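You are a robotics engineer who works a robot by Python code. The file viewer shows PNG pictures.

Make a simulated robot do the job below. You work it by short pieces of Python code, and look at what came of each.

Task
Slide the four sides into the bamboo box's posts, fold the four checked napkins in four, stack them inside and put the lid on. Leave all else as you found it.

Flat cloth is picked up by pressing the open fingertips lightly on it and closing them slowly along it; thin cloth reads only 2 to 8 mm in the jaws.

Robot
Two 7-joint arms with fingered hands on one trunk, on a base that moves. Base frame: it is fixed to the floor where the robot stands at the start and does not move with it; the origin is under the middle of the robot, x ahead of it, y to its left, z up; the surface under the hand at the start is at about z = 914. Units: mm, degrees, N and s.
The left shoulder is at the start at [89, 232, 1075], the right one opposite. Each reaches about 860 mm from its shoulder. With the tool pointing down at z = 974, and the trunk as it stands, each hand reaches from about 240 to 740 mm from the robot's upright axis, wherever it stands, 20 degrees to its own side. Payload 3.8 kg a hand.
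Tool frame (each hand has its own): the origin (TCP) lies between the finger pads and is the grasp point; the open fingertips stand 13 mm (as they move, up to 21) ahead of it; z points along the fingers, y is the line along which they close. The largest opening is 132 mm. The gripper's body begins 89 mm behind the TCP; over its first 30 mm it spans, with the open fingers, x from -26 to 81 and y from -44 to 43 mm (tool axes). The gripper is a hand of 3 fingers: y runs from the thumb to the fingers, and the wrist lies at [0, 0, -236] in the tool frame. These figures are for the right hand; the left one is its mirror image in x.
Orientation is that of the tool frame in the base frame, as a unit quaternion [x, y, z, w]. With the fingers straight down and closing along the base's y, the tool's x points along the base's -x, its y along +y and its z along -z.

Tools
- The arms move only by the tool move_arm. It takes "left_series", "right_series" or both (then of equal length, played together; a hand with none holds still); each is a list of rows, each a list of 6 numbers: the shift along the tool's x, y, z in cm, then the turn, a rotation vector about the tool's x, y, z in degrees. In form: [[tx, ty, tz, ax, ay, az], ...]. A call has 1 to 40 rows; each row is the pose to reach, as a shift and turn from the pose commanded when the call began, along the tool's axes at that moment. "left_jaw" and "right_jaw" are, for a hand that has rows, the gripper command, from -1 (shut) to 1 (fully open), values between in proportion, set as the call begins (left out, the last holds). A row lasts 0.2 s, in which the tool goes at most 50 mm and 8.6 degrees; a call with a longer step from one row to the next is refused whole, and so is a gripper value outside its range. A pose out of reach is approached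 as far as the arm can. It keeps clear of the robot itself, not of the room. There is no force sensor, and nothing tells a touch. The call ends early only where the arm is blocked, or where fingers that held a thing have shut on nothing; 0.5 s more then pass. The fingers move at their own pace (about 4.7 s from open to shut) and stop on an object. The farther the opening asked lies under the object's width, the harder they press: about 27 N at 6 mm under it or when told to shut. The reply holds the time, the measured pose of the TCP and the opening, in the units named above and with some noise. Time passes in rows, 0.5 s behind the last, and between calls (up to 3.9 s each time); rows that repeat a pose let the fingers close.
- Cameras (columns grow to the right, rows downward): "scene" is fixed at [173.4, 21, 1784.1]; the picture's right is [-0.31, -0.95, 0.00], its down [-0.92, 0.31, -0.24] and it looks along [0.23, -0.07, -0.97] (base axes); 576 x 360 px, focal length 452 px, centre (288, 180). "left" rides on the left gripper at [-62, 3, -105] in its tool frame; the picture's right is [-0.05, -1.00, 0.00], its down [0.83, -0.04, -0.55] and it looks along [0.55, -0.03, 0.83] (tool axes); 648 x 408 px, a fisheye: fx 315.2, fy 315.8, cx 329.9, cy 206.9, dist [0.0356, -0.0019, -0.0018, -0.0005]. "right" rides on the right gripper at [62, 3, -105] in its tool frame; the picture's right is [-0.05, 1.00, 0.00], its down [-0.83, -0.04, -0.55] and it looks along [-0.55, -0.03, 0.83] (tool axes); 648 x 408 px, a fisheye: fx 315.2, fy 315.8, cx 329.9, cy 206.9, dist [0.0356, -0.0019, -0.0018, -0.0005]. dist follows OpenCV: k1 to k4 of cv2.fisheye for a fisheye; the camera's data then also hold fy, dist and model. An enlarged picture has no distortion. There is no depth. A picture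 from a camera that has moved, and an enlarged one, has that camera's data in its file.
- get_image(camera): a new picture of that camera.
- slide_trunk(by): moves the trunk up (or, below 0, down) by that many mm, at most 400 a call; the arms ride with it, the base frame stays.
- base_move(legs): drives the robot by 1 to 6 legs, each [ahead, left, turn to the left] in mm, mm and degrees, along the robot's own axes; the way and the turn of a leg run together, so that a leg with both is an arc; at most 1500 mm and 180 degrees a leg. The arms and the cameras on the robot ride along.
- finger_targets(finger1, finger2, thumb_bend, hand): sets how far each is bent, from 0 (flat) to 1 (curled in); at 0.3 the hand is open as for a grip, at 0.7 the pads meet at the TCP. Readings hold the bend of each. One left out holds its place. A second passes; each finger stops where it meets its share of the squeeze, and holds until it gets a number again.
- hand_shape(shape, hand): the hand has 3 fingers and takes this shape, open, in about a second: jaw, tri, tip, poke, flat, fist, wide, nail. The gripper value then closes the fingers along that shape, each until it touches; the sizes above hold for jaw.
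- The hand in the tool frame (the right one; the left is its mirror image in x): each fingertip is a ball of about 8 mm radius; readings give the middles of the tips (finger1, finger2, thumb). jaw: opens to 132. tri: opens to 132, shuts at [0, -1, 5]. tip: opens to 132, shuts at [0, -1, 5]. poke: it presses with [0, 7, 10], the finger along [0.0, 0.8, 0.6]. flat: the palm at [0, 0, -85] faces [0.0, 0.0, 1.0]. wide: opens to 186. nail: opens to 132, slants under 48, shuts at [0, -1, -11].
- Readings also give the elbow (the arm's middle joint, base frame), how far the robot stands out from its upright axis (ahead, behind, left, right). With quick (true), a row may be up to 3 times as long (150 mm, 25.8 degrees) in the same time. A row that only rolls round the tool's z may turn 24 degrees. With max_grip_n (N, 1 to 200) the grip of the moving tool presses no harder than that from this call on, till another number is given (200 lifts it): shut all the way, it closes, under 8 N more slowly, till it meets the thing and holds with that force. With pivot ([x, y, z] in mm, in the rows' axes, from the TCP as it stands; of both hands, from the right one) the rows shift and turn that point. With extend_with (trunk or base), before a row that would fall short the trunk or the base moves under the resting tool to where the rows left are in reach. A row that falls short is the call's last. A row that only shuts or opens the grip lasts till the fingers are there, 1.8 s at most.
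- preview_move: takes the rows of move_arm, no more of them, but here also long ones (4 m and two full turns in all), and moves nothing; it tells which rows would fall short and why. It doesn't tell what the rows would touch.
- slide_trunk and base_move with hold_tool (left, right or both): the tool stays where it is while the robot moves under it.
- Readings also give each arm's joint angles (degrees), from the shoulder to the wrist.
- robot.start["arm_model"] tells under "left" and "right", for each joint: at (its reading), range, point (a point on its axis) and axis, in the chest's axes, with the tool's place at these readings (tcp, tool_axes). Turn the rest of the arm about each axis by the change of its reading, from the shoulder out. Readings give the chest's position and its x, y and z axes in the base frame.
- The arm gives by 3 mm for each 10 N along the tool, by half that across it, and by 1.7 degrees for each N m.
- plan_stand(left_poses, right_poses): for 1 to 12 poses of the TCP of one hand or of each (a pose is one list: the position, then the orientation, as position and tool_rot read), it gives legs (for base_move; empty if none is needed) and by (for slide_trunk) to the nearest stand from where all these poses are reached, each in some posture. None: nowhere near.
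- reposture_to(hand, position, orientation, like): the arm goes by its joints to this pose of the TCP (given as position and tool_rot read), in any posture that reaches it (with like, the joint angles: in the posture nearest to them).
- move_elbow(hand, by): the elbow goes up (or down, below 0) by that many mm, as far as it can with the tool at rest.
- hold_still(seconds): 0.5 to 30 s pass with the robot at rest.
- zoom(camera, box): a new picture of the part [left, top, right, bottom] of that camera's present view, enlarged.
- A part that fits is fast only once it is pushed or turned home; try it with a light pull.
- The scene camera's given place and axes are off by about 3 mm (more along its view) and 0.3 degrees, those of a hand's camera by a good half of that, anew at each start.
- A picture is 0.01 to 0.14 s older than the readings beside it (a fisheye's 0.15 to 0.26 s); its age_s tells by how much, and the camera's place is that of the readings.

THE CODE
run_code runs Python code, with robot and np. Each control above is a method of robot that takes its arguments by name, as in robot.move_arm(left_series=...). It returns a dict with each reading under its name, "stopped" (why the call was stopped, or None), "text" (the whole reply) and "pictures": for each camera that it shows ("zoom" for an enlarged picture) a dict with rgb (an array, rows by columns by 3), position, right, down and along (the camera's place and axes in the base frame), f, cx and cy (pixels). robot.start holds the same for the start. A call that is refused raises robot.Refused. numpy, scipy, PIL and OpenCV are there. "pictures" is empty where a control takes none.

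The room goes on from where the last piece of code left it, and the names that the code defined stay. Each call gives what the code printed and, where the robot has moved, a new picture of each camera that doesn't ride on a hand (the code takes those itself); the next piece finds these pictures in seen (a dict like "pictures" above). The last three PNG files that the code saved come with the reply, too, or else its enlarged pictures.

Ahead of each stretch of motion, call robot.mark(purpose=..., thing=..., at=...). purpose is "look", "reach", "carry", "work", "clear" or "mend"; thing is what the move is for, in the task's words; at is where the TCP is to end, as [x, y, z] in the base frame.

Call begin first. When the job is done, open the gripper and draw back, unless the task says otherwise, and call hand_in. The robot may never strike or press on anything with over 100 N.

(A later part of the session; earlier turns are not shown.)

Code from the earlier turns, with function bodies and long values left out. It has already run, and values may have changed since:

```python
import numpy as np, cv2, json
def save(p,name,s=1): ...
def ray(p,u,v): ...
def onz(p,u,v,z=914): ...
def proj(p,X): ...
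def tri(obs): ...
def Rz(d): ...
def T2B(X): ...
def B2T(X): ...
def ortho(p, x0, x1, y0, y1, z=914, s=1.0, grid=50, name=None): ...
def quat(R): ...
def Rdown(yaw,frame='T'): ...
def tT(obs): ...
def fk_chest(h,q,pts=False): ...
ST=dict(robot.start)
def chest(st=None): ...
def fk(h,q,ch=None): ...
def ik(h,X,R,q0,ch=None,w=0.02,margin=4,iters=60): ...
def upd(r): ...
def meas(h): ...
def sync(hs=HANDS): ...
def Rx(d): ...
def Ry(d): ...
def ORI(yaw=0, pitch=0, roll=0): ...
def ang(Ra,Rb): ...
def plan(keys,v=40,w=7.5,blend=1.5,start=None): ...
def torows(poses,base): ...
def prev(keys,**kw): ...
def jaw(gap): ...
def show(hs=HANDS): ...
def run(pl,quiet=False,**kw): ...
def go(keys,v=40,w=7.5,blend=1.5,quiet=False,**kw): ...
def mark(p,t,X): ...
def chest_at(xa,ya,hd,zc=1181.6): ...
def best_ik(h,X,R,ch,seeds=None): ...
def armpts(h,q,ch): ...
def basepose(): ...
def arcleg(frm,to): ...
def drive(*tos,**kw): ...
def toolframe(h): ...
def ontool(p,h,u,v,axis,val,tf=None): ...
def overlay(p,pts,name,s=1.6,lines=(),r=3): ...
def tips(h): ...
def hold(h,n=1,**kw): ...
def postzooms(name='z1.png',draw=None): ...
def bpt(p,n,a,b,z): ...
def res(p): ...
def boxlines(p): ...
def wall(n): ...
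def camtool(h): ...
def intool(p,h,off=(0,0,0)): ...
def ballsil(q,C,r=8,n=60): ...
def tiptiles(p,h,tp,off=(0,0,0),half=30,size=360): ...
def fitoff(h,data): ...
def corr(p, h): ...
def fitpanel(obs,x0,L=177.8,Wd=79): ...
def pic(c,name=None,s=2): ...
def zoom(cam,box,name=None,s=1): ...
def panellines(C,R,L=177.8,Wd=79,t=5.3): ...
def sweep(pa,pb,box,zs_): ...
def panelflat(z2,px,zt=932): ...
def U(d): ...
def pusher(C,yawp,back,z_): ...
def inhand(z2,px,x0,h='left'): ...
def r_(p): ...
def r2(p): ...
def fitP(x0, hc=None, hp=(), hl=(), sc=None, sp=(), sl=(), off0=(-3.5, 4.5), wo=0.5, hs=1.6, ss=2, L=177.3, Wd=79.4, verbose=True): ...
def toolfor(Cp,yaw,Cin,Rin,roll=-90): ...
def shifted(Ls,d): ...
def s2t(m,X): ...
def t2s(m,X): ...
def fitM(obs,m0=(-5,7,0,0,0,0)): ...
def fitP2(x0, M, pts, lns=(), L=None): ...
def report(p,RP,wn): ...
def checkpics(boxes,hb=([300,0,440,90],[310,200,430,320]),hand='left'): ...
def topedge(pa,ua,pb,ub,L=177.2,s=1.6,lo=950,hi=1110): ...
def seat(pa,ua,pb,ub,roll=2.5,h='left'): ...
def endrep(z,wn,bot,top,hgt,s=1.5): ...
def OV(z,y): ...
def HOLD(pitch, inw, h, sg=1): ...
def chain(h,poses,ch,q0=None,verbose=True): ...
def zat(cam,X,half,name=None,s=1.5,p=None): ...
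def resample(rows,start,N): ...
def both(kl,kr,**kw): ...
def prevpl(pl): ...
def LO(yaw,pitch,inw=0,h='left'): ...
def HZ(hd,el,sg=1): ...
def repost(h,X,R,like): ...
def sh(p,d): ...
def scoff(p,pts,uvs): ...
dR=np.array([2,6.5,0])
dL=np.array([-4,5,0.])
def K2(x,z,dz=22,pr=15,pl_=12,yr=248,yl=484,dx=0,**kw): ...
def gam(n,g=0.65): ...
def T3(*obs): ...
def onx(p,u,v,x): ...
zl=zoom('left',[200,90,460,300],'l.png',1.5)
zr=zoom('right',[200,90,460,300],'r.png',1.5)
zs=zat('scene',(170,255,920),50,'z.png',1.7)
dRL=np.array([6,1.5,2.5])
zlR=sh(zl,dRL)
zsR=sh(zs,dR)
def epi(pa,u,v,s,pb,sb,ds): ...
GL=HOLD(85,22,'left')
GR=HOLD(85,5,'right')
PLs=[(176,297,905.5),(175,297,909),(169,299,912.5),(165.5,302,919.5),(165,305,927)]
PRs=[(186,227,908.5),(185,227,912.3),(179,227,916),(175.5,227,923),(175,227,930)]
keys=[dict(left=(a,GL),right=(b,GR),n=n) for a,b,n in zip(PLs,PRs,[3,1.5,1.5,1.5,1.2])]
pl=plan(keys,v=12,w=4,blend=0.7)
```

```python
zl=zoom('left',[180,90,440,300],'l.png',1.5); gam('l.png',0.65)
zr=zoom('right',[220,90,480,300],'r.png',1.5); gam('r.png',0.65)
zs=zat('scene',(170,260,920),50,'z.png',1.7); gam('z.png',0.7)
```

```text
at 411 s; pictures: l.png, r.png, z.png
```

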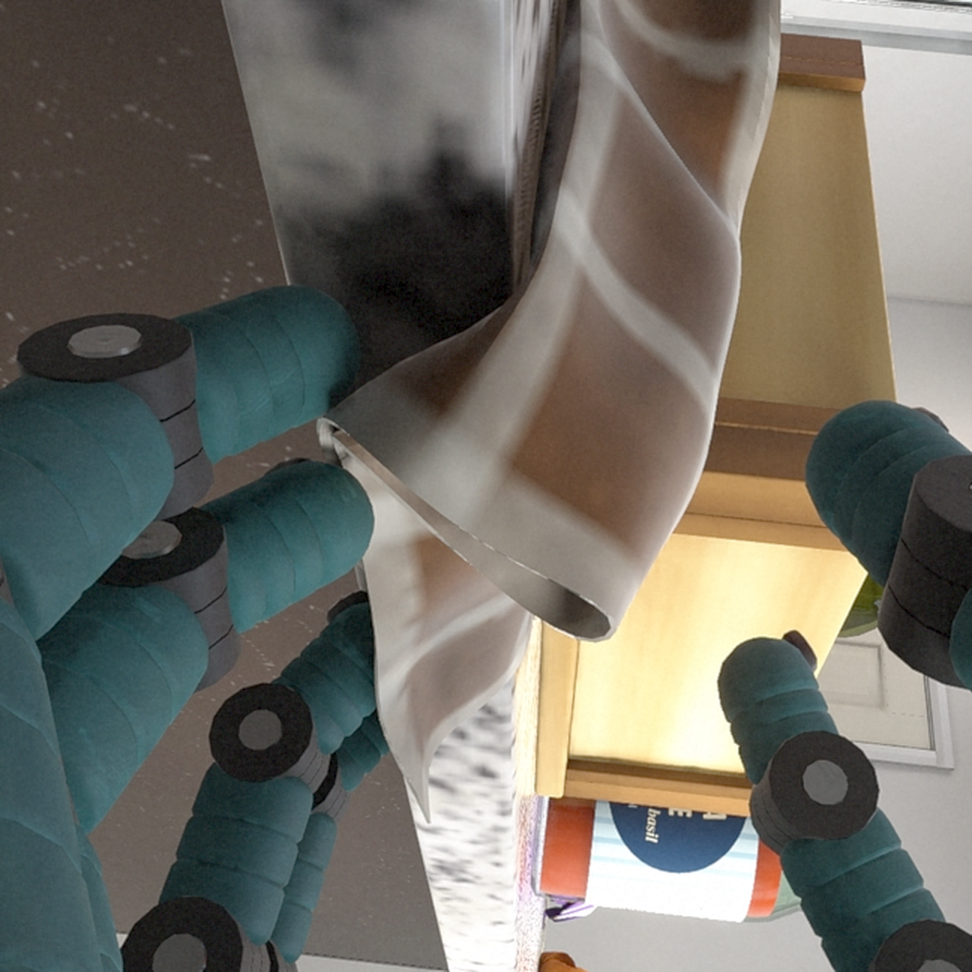

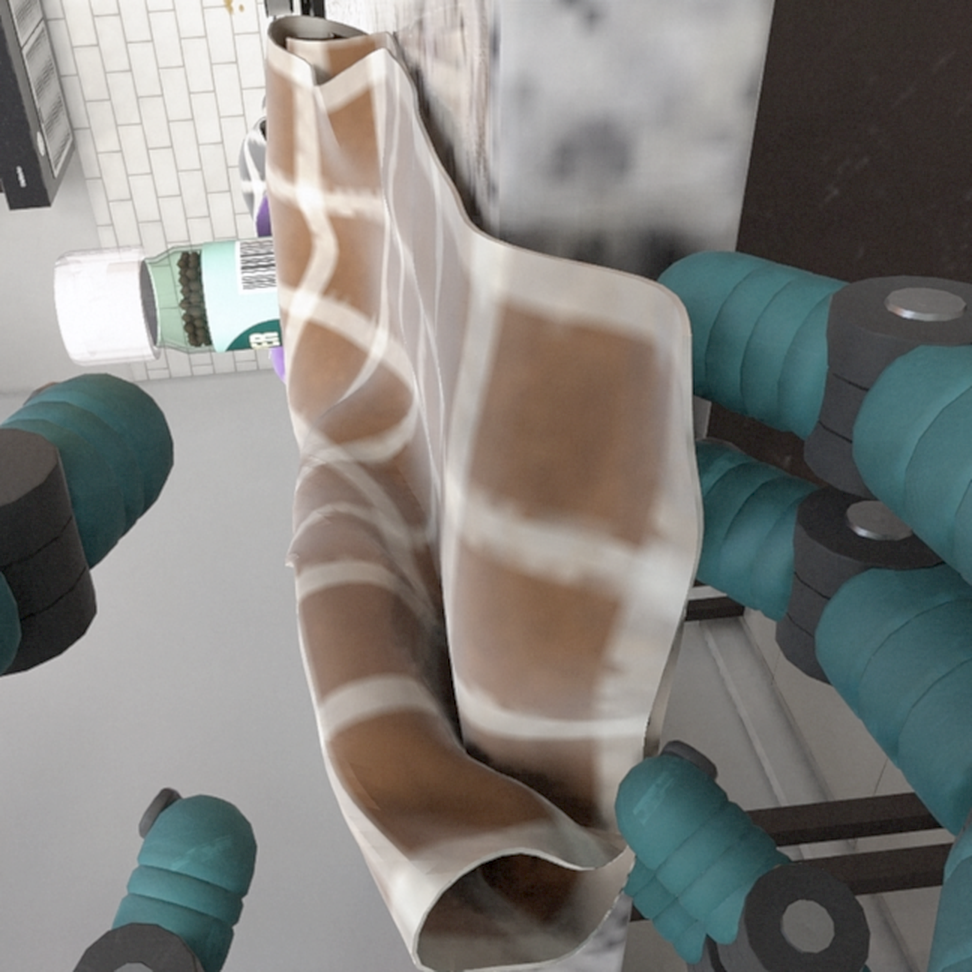

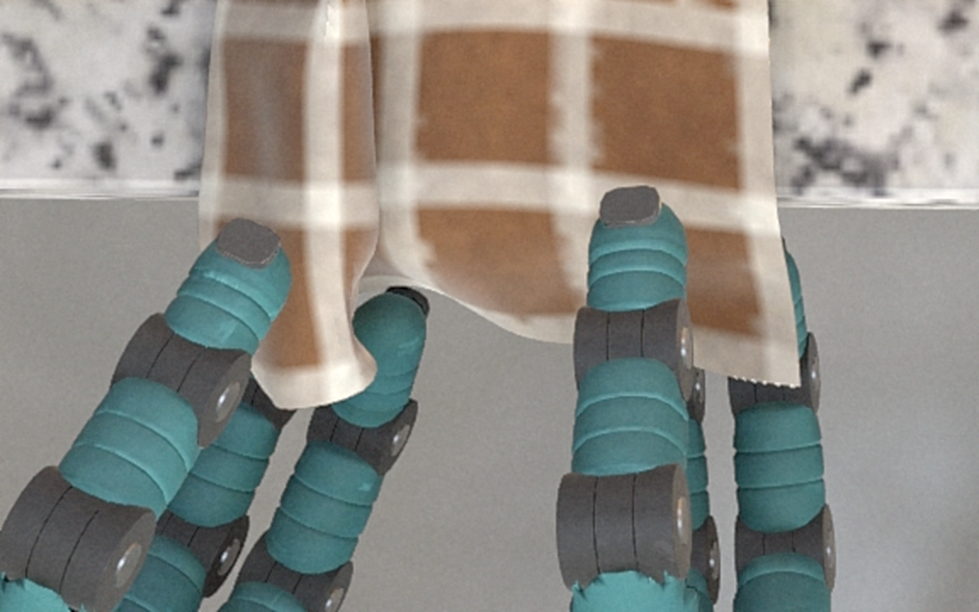

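```python
mark('reach','brown napkin',(172,227,914))
zsq=[929,927,925,923,921,919,917,915,914,914,914]
Lp=plan([dict(left=((165,304,916),GL),n=4),dict(left=((165,293,915),GL),n=5)],blend=1.5)['left']
pl={'right':[(np.array([174.5-2.0*i/10,227,z]),GR) for i,z in enumerate(zsq)],'left':Lp}
print(len(Lp),len(zsq))
r=run(pl,right_jaw=-1,max_grip_n=15)
print(ST['right_fingertips'],tips('left'))
```

```text
11 11
right T [172.3 227.3 914.2] err [-0.2  0.3  0.2] aerr 0.3 gap 0.0 q [  84   28 -109   89  -14  -78  -51] elb [-116.  -19. 1125.]
left T [164.8 293.1 915.7] err [-0.2  0.1  0.7] aerr 0.3 gap 52.6 q [ 65  40 -86  93 -37 -52 -63] elb [-161.  631. 1059.]
[[12.2, 4.8, 7.1], [-12.0, 6.1, 5.8], [-0.3, -5.6, 6.1]] [array([172.1, 302.3, 880.2]), array([162.7, 280.3, 882.2]), array([171.3, 291.4, 950.9])]
at 414 s; pictures: scene
```

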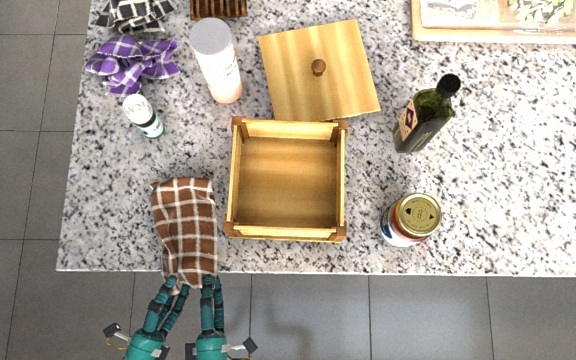

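```python
zl=zoom('left',[180,90,440,300],'l.png',1.5); gam('l.png',0.65)
zr=zoom('right',[220,110,480,320],'r.png',1.5); gam('r.png',0.65)
zs=zat('scene',(170,260,920),50,'z.png',1.7); gam('z.png',0.7)
```

```text
at 414 s; pictures: l.png, r.png, z.png
```

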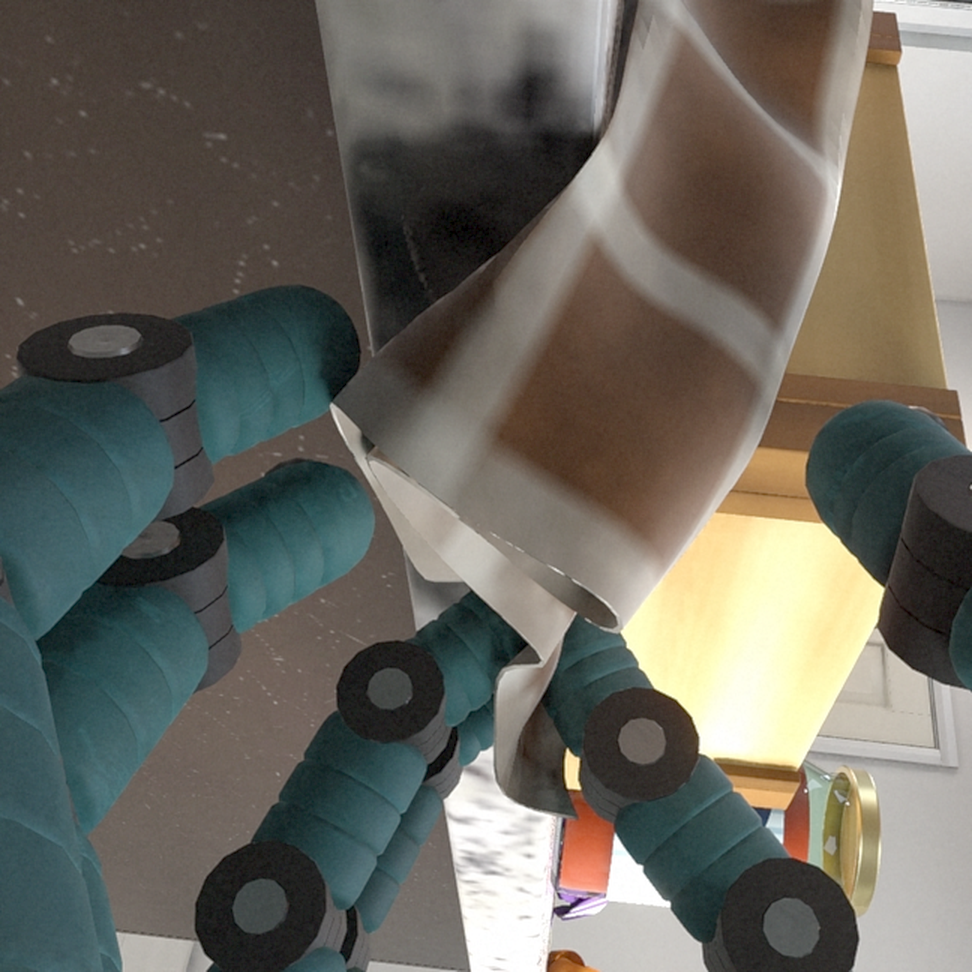

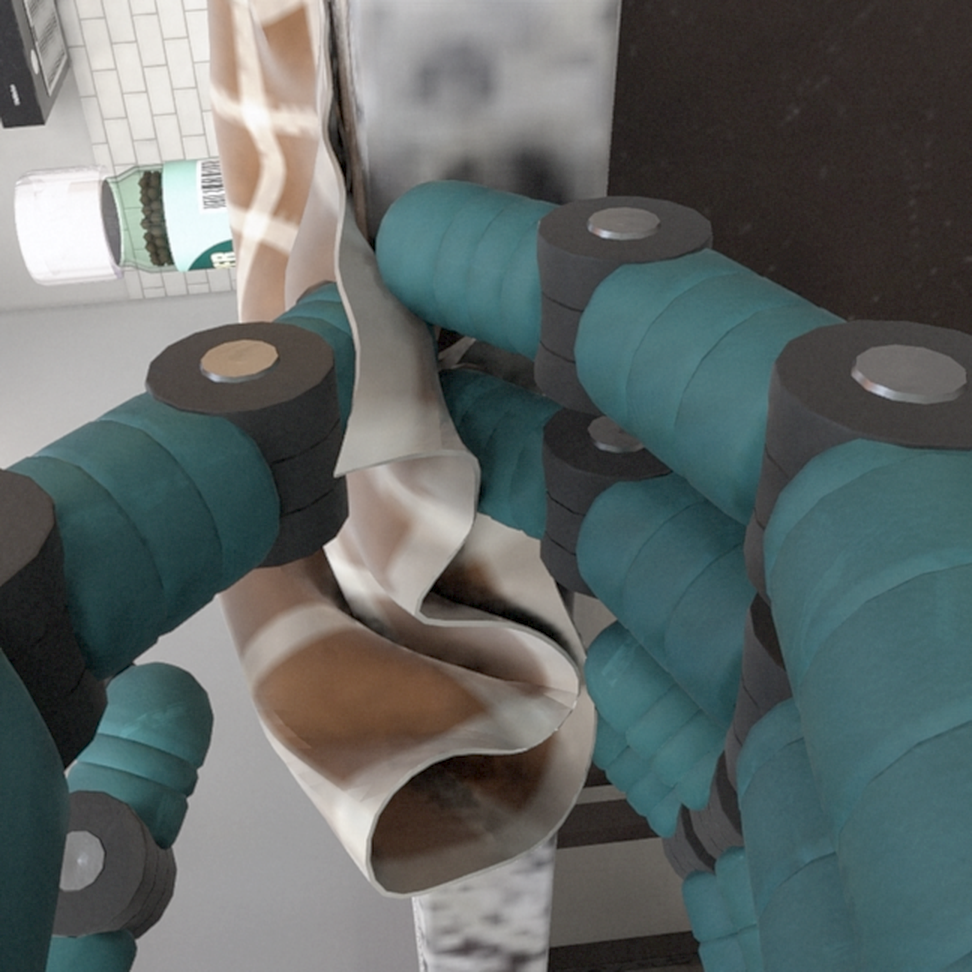

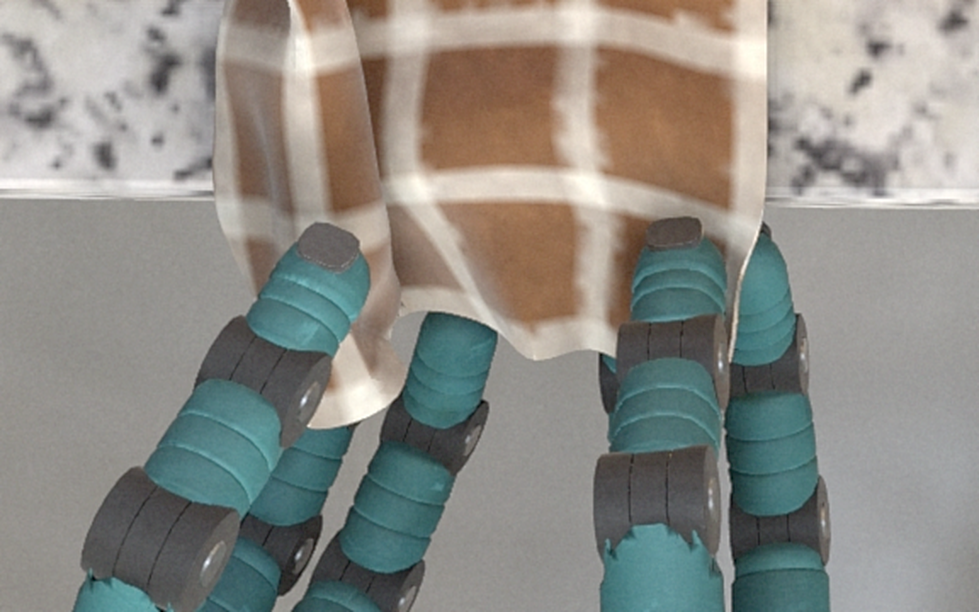

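```python
zrL=sh(zr,-dRL); zsL=sh(zs,dL)
print('crease corner'); epi(zl,333,405,1.5,zrL,1.5,range(110,145,4))
print('valley'); epi(zl,372,458,1.5,zrL,1.5,range(120,150,4))
print('top',T3((zl,615,625,1.5),(zrL,375,870,1.5)))
print('stripe end'); epi(zl,420,495,1.5,zrL,1.5,range(105,130,4))
for t in tips('left'): print(t.round(1),(proj(zl,T2B(t))*1.5).round(),(proj(zrL,T2B(t))*1.5).round())
```

```text
crease corner
    [156. 311. 890.] [580. 846.]
    [158. 308. 889.] [584. 821.]
    [161. 305. 888.] [588. 795.]
    [163. 302. 887.] [591. 769.]
    [166. 299. 886.] [595. 743.]
    [168. 296. 885.] [599. 718.]
    [171. 293. 884.] [602. 692.]
    [173. 290. 883.] [606. 666.]
    [176. 287. 882.] [609. 641.]
valley
    [159. 299. 892.] [566. 789.]
    [161. 296. 892.] [569. 763.]
    [163. 293. 891.] [572. 736.]
    [166. 290. 890.] [575. 710.]
    [168. 287. 889.] [578. 683.]
    [170. 284. 888.] [581. 657.]
    [173. 281. 887.] [584. 630.]
    [175. 278. 887.] [587. 604.]
top (array([145.1, 292.2, 921.4]), array([0.3, 0.3]))
stripe end
    [148. 309. 900.] [526. 895.]
    [150. 305. 900.] [528. 869.]
    [152. 302. 899.] [529. 842.]
    [155. 299. 898.] [531. 815.]
    [157. 296. 898.] [533. 788.]
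    [159. 293. 897.] [535. 761.]
    [162. 289. 897.] [537. 734.]
[172.1 302.3 880.2] [289. 341.] [622. 719.]
[162.7 280.3 882.2] [316. 518.] [637. 678.]
[171.3 291.4 950.9] [873. 470.] [170. 729.]
at 414 s; pictures: none, as the robot has not moved
```

```python
mark('work','brown napkin',(170,222,945))
r=go([dict(right=((170,222,945),GR))],v=10,blend=1)
```

```text
right T [170.  221.9 945.9] err [ 0.  -0.1  0.9] aerr 0.3 gap 0.0 q [  87   31 -108   95  -12  -79  -54] elb [-113.  -34. 1147.]
at 415 s; pictures: scene
```

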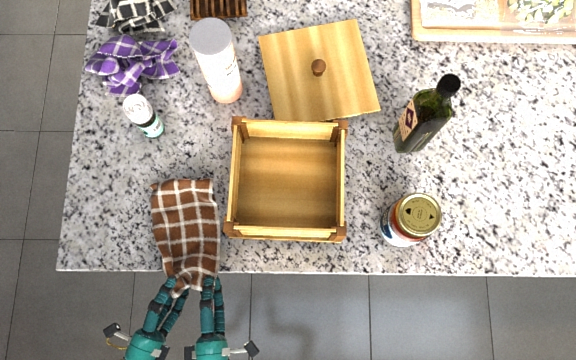

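```python
zl=zoom('left',[200,90,460,300],'l.png',1.5); gam('l.png',0.65)
zr=zoom('right',[250,130,510,340],'r.png',1.5); gam('r.png',0.65)
zs=zat('scene',(170,260,920),50,'z.png',1.7); gam('z.png',0.7)
```

```text
at 415 s; pictures: l.png, r.png, z.png
```

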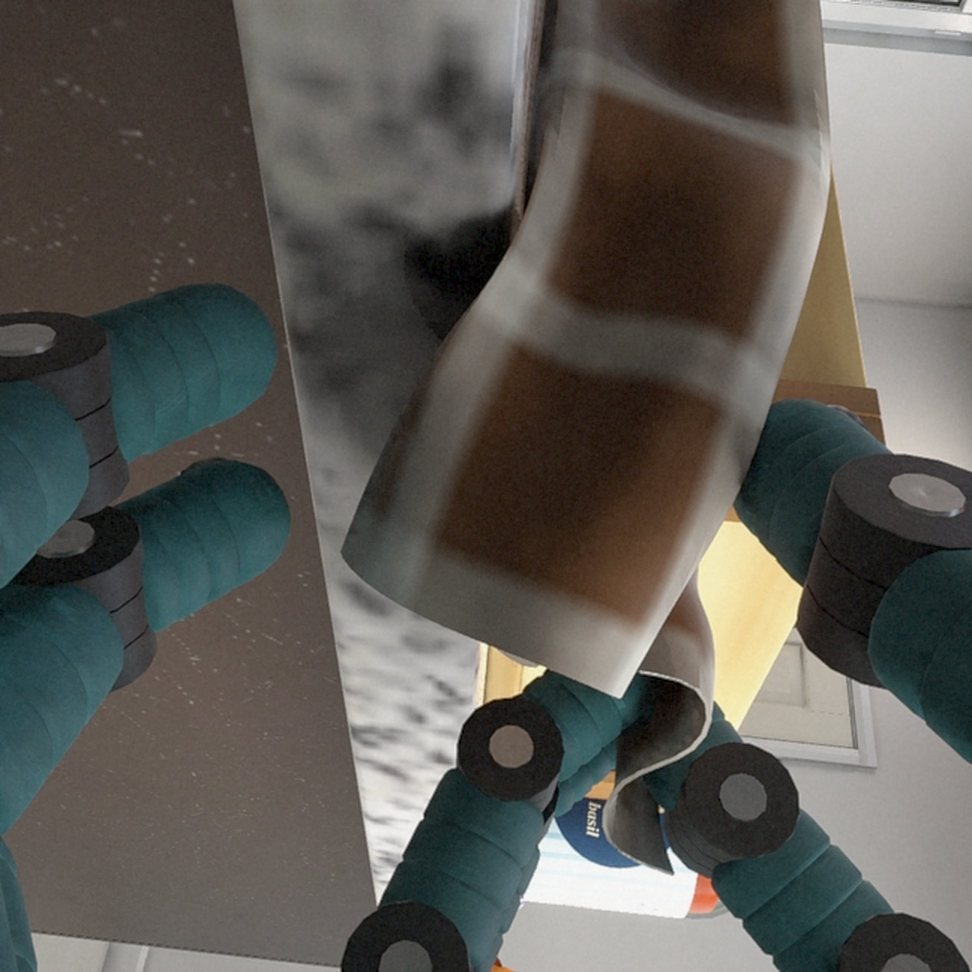

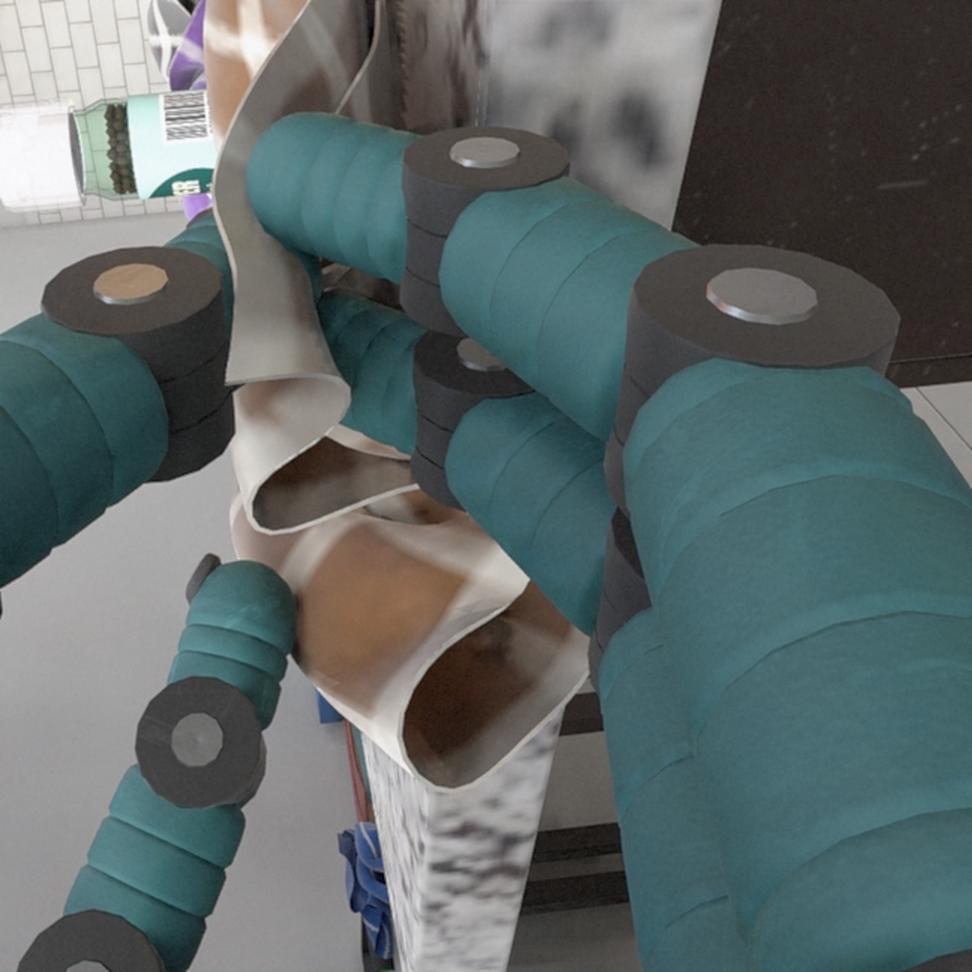

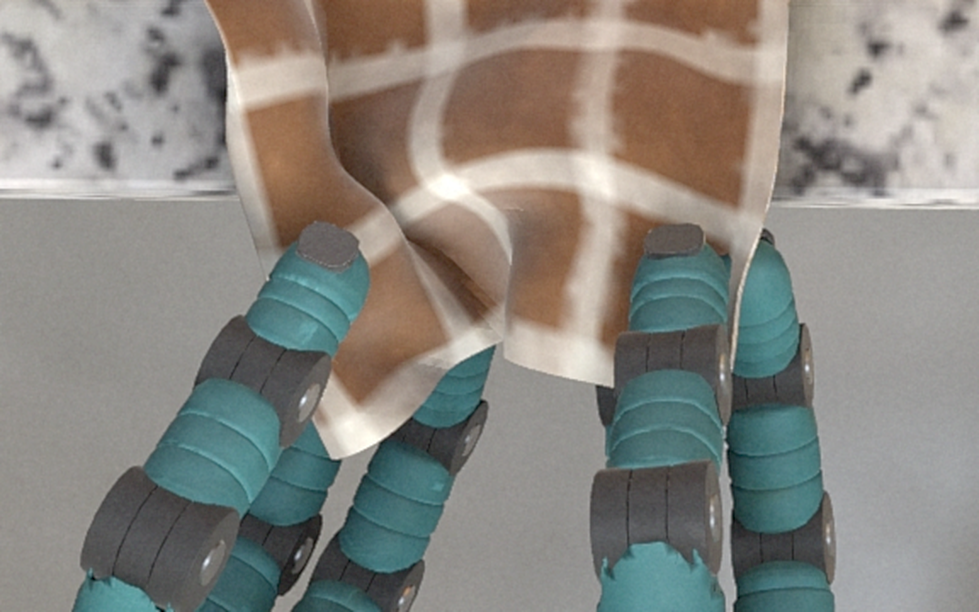

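```python
zrL=sh(zr,-dRL); zsL=sh(zs,dL)
print('crest',T3((zl,622,697,1.5),(zrL,435,787,1.5)),T3((zsL,343,457,1.7),(zrL,435,787,1.5)))
print('bottom of left wall'); epi(zl,343,555,1.5,zrL,1.5,range(110,145,4))
print('right wall stripe',T3((zsL,475,350,1.7),(zrL,520,585,1.5)))
print('right wall mid'); epi(zsL,420,395,1.7,zrL,1.5,range(860,900,6))
print('left wall at stripe1'); epi(zl,490,300,1.5,zsL,1.7,range(120,150,5))
for t in tips('left'): print(t.round(1))
```

```text
crest (array([138.9, 289.9, 929.5]), array([1.6, 1.6])) (array([138.3, 289. , 928.1]), array([0.2, 0.2]))
bottom of left wall
    [146. 301. 901.] [598. 763.]
    [148. 298. 900.] [600. 738.]
    [150. 294. 899.] [603. 713.]
    [152. 291. 899.] [605. 687.]
    [154. 288. 898.] [607. 662.]
    [156. 284. 898.] [610. 637.]
    [159. 281. 897.] [612. 611.]
    [161. 278. 897.] [614. 585.]
    [163. 274. 896.] [617. 559.]
right wall stripe (array([157.2, 269.5, 912.7]), array([0.8, 0.8]))
right wall mid
    [150. 271. 945.] [297. 659.]
    [150. 273. 940.] [340. 660.]
    [149. 274. 934.] [382. 661.]
    [149. 275. 928.] [424. 662.]
    [149. 277. 922.] [464. 663.]
    [149. 278. 916.] [505. 665.]
    [149. 279. 910.] [544. 666.]
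left wall at stripe1
    [175. 311. 912.] [264. 258.]
    [178. 307. 912.] [283. 238.]
    [182. 304. 912.] [303. 219.]
    [186. 300. 912.] [322. 200.]
    [189. 297. 912.] [341. 181.]
    [193. 294. 911.] [361. 163.]
[172.1 302.4 880.1]
[162.7 280.3 882.1]
[171.3 291.5 950.8]
at 415 s; pictures: none, as the robot has not moved
```

```python
GR2=HOLD(85,15,'right')
keys=[dict(left=((161,274,920),GL),right=((170,221,945),GR2),n=2.5),dict(left=((161,273,938.5),GL),n=2),dict(left=((162,291,940),GL),n=2),dict(left=((164,308,942),GL),n=2)]
pl=plan(keys,v=12,w=5,blend=0.8)
if prevpl(pl):
    mark('reach','brown napkin',(164,308,942)); r=run(pl)
    print(tips('left'))
```

```text
10 rows: every row is in reach
left T [163.7 307.6 941.9] err [-0.3 -0.4 -0.1] aerr 0.3 gap 52.6 q [ 67  44 -85  98 -34 -52 -65] elb [-161.  649. 1079.]
right T [169.4 221.1 945.6] err [-0.6  0.1  0.6] aerr 0.2 gap 0.0 q [  88   37 -112   97  -21  -69  -48] elb [-118.  -59. 1161.]
[array([170.9, 316.8, 906.4]), array([161.6, 294.8, 908.4]), array([170.2, 305.9, 977.1])]
at 418 s; pictures: scene
```

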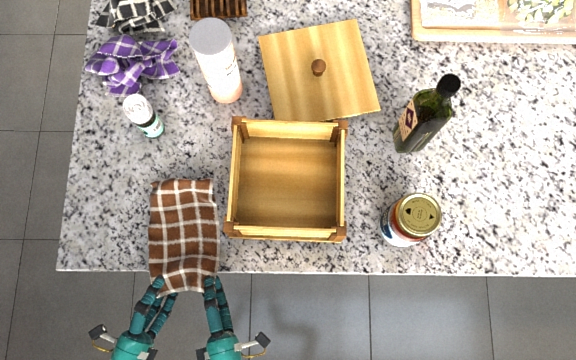

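```python
zl=zoom('left',[170,70,440,300],'l.png',1.5); gam('l.png',0.65)
zr=zoom('right',[230,130,490,340],'r.png',1.5); gam('r.png',0.65)
zs=zat('scene',(180,275,920),55,'z.png',1.7); gam('z.png',0.7)
```

```text
at 418 s; pictures: l.png, r.png, z.png
```

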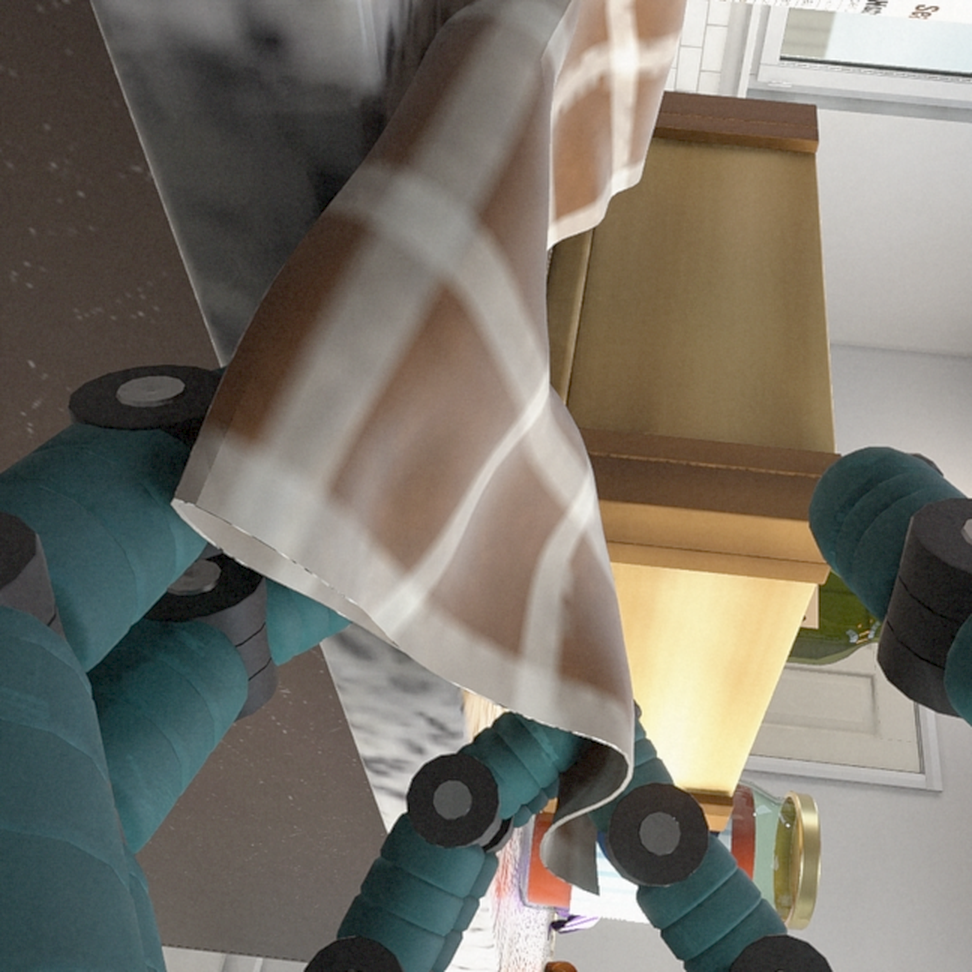

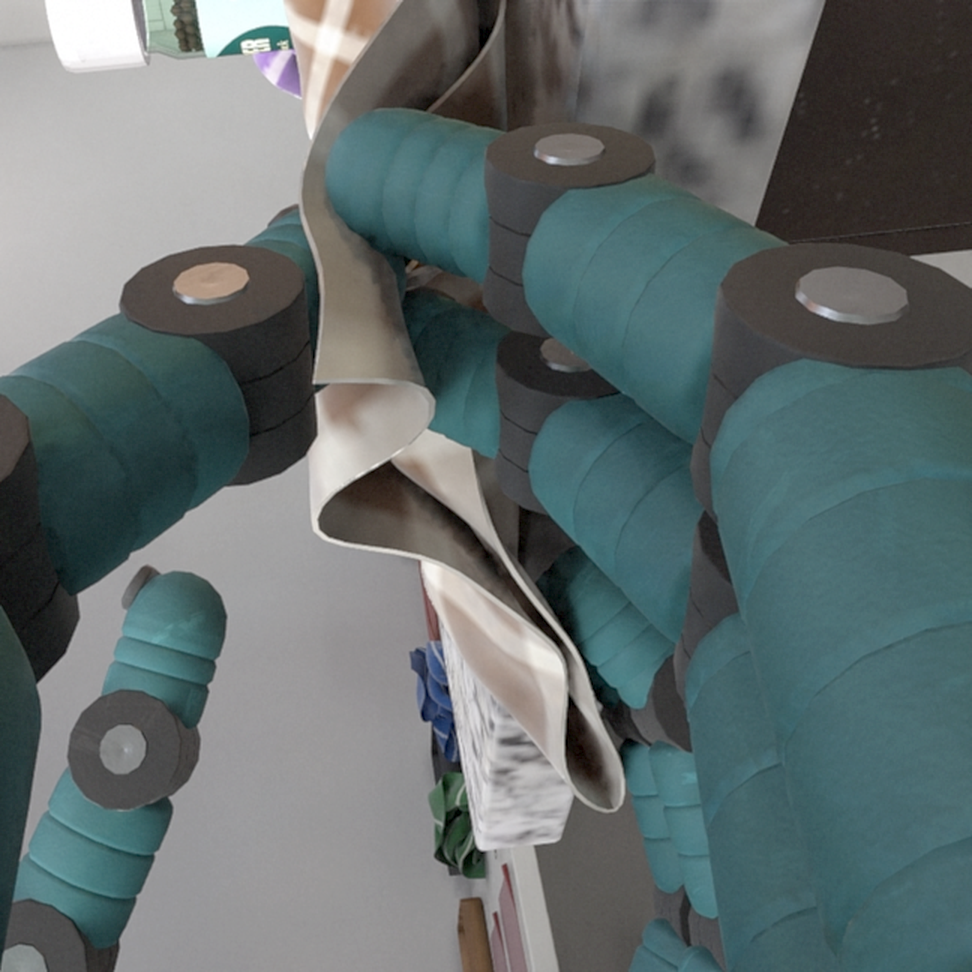

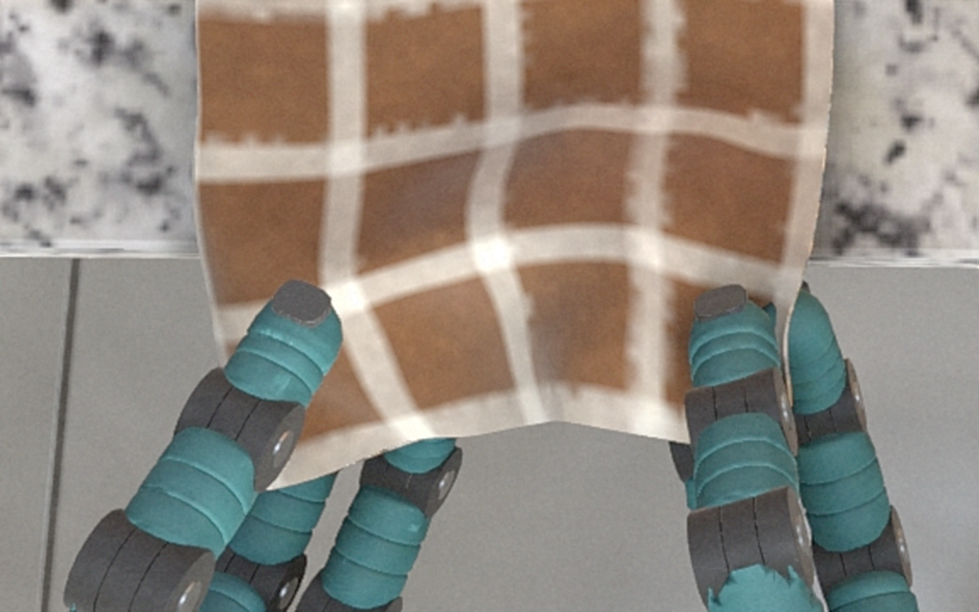

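```python
mark('reach','brown napkin',(158,319,928))
N=11
pl={'left':[(np.array([163-5*min(1,i/5),310+9*min(1,i/5),941-13*min(1,i/8)]),GL) for i in range(N)]}
r=run(pl,left_jaw=-1,max_grip_n=15)
print(ST['left_fingertips'])
```

```text
left T [158.  318.8 928.1] err [-0.  -0.2  0.1] aerr 0.3 gap 0.0 q [ 65  45 -85  98 -37 -52 -63] elb [-169.  657. 1071.]
[[-12.5, 5.2, 6.7], [12.3, 6.1, 5.7], [0.4, -9.8, 5.4]]
at 420 s; pictures: scene
```

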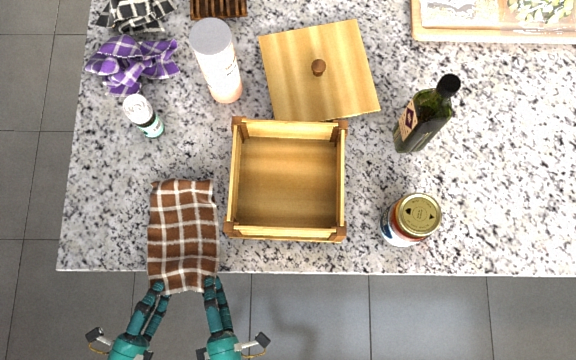

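```python
zl=zoom('left',[190,70,460,300],'l.png',1.5); gam('l.png',0.65)
zr=zoom('right',[200,130,460,340],'r.png',1.5); gam('r.png',0.65)
zs=zat('scene',(250,275,920),80,'z.png',1.7); gam('z.png',0.7)
```

```text
at 424 s; pictures: l.png, r.png, z.png
```

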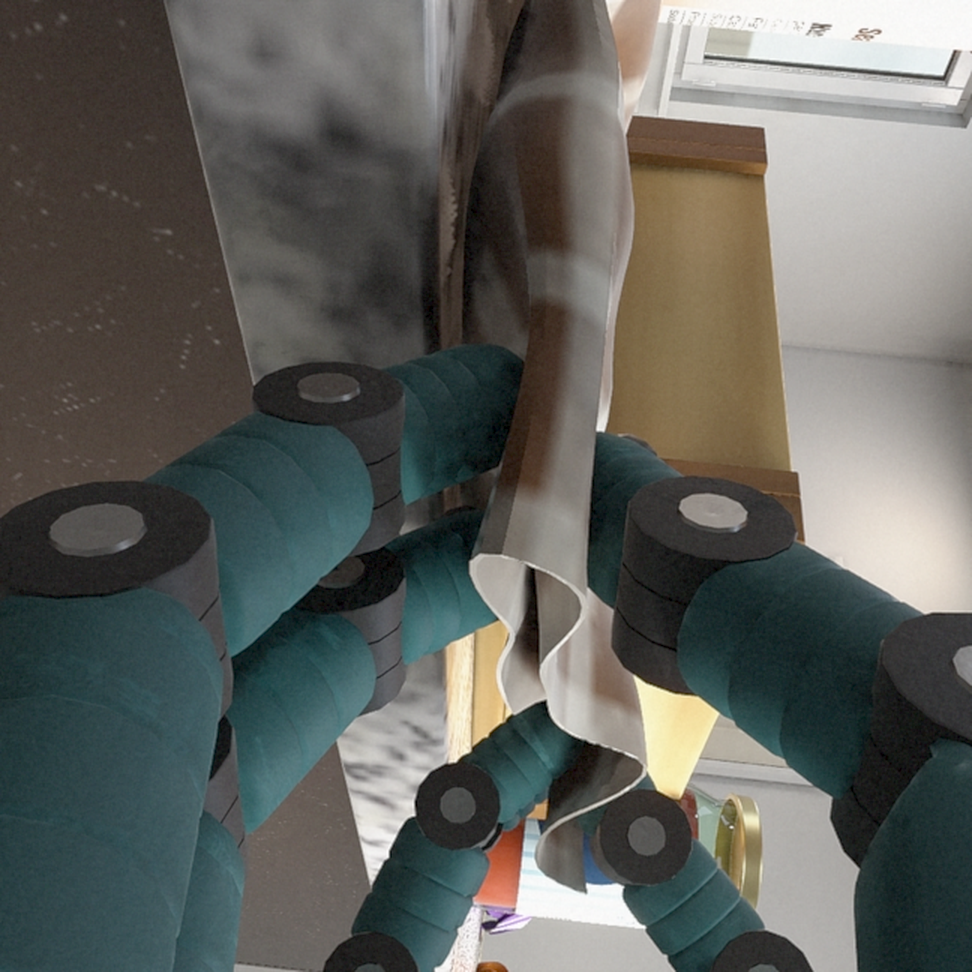

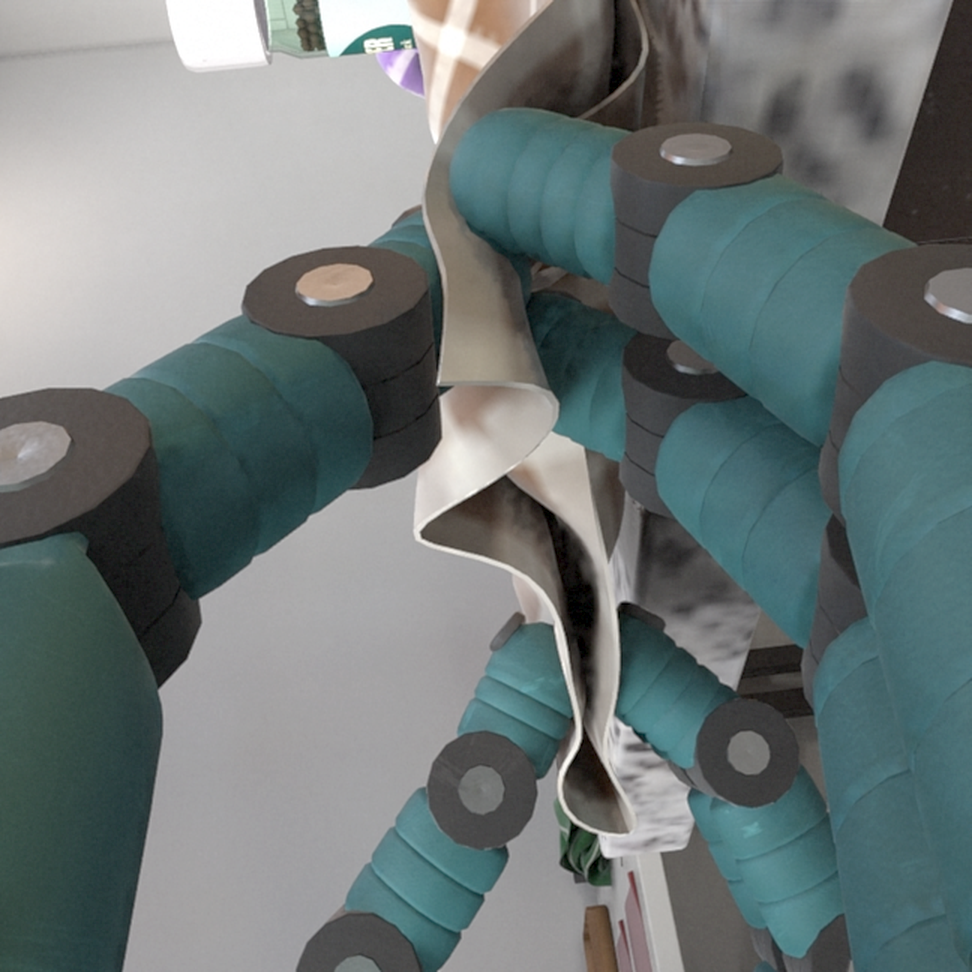

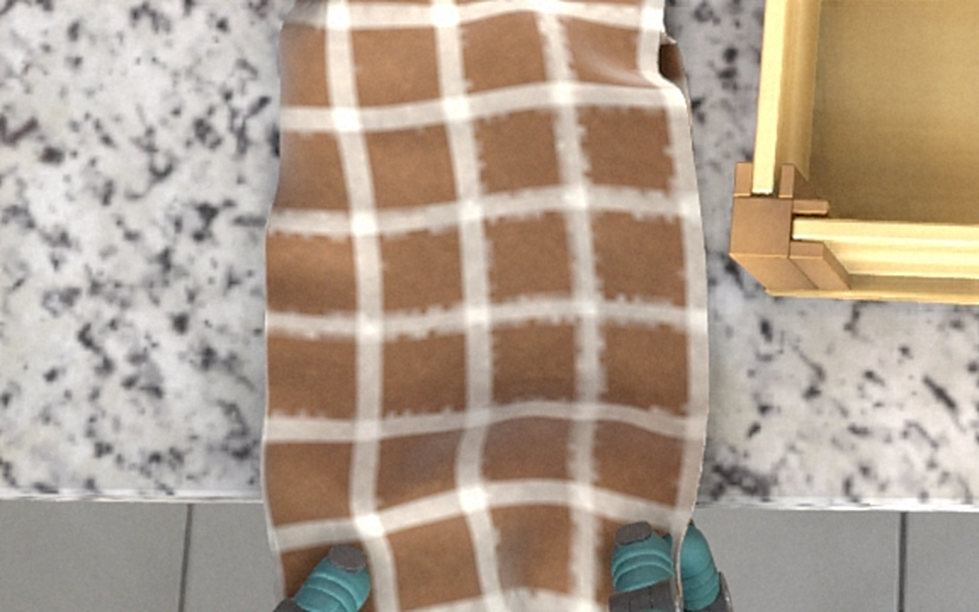

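```python
def PAIR(x,y,z,pitch,inw=12,span=100,yaw=0,**kw):
    # right-told centre; left shifted to left-told
    c=np.array([x,y,z],float); e=Rz(yaw)@np.array([0,span/2,0])
    return dict(left=(c+e-dRL,Rz(yaw)@HOLD(pitch,inw,'left')),right=(c-e,Rz(yaw)@HOLD(pitch,inw,'right')),**kw)
keys=[PAIR(172,271,965,80,17,v=14),PAIR(200,271,1060,62,14,v=24),PAIR(225,271,1215,42,12)]
pl=plan(keys,v=30,w=6)
if prevpl(pl):
    mark('carry','brown napkin',(225,221,1215)); r=run(pl)
```

```text
14 rows: every row is in reach
left T [ 217.9  318.9 1212.4] err [-1.1 -0.6 -0.1] aerr 0.5 gap 0.0 q [ 114   46  -78   73   84  -64 -128] elb [-137.  584. 1323.]
right T [ 224.7  221.1 1215.5] err [-0.3  0.1  0.5] aerr 0.3 gap 0.0 q [ 130   41 -108   68  108  -48 -132] elb [-163.  -17. 1386.]
at 432 s; pictures: scene
```

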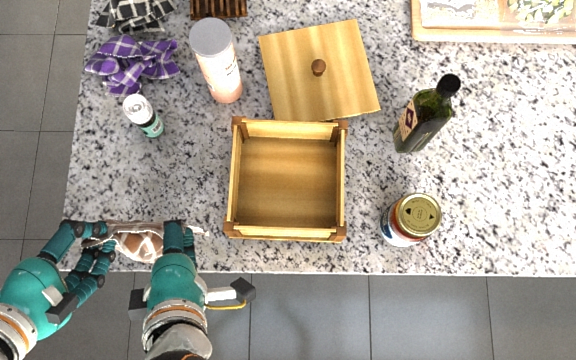

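```python
pL=pic('left','l.png',1.5); gam('l.png',0.7); pr=pic('right','r.png',1.5); gam('r.png',0.7)
zs=zat('scene',(230,275,1080),75,'z.png',1.7); gam('z.png',0.7)
```

```text
at 435 s; pictures: l.png, r.png, z.png
```

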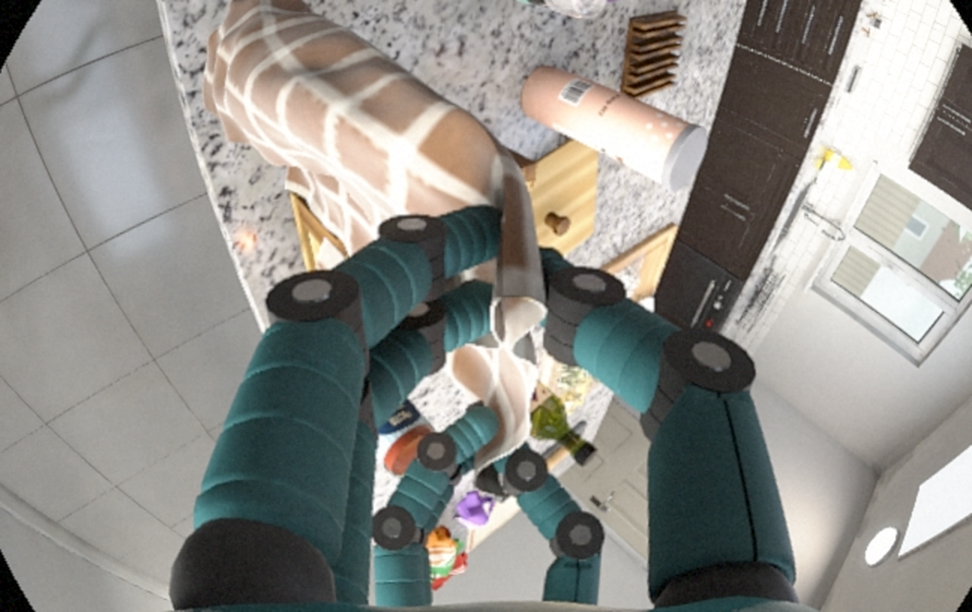

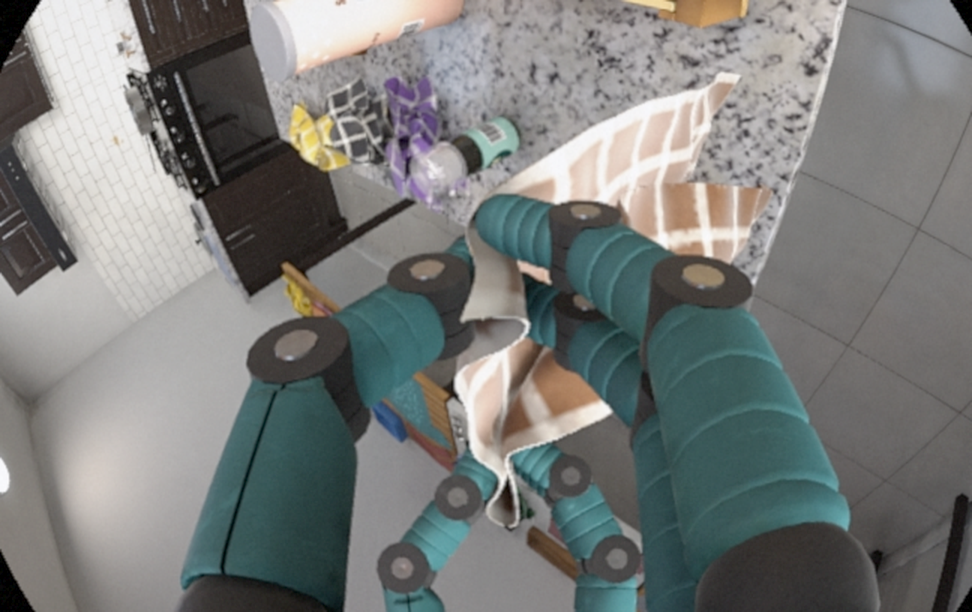

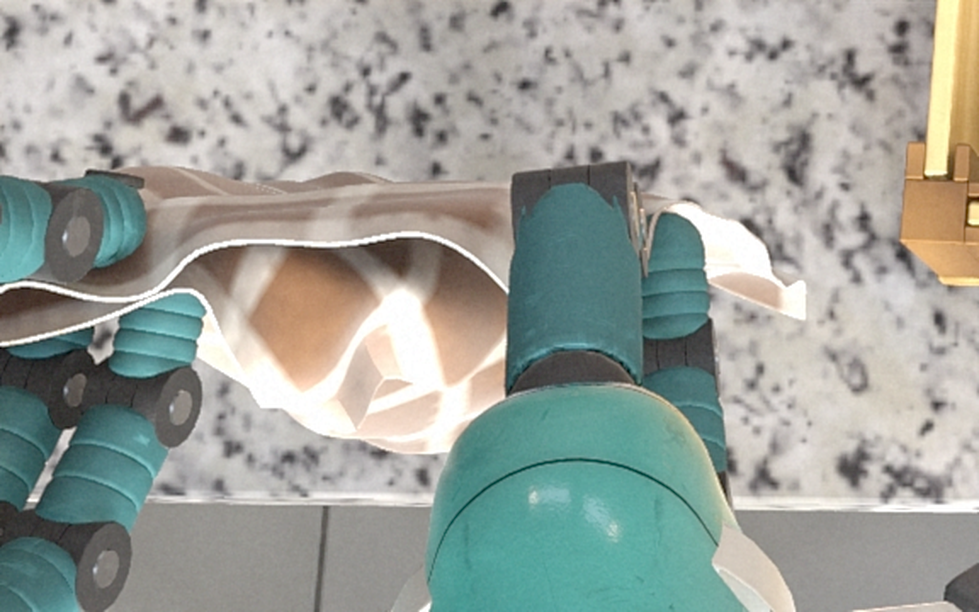

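```python
zr=zoom('right',[280,30,560,330],'r.png',1.5); gam('r.png',0.9)
zl=zoom('left',[110,0,390,330],'l.png',1.5); gam('l.png',0.9)
print(ST['right_fingertips'])
```

```text
[[12.0, 4.3, 5.0], [-11.2, 5.3, 6.2], [0.0, -4.0, 4.9]]
at 435 s; pictures: r.png, l.png
```

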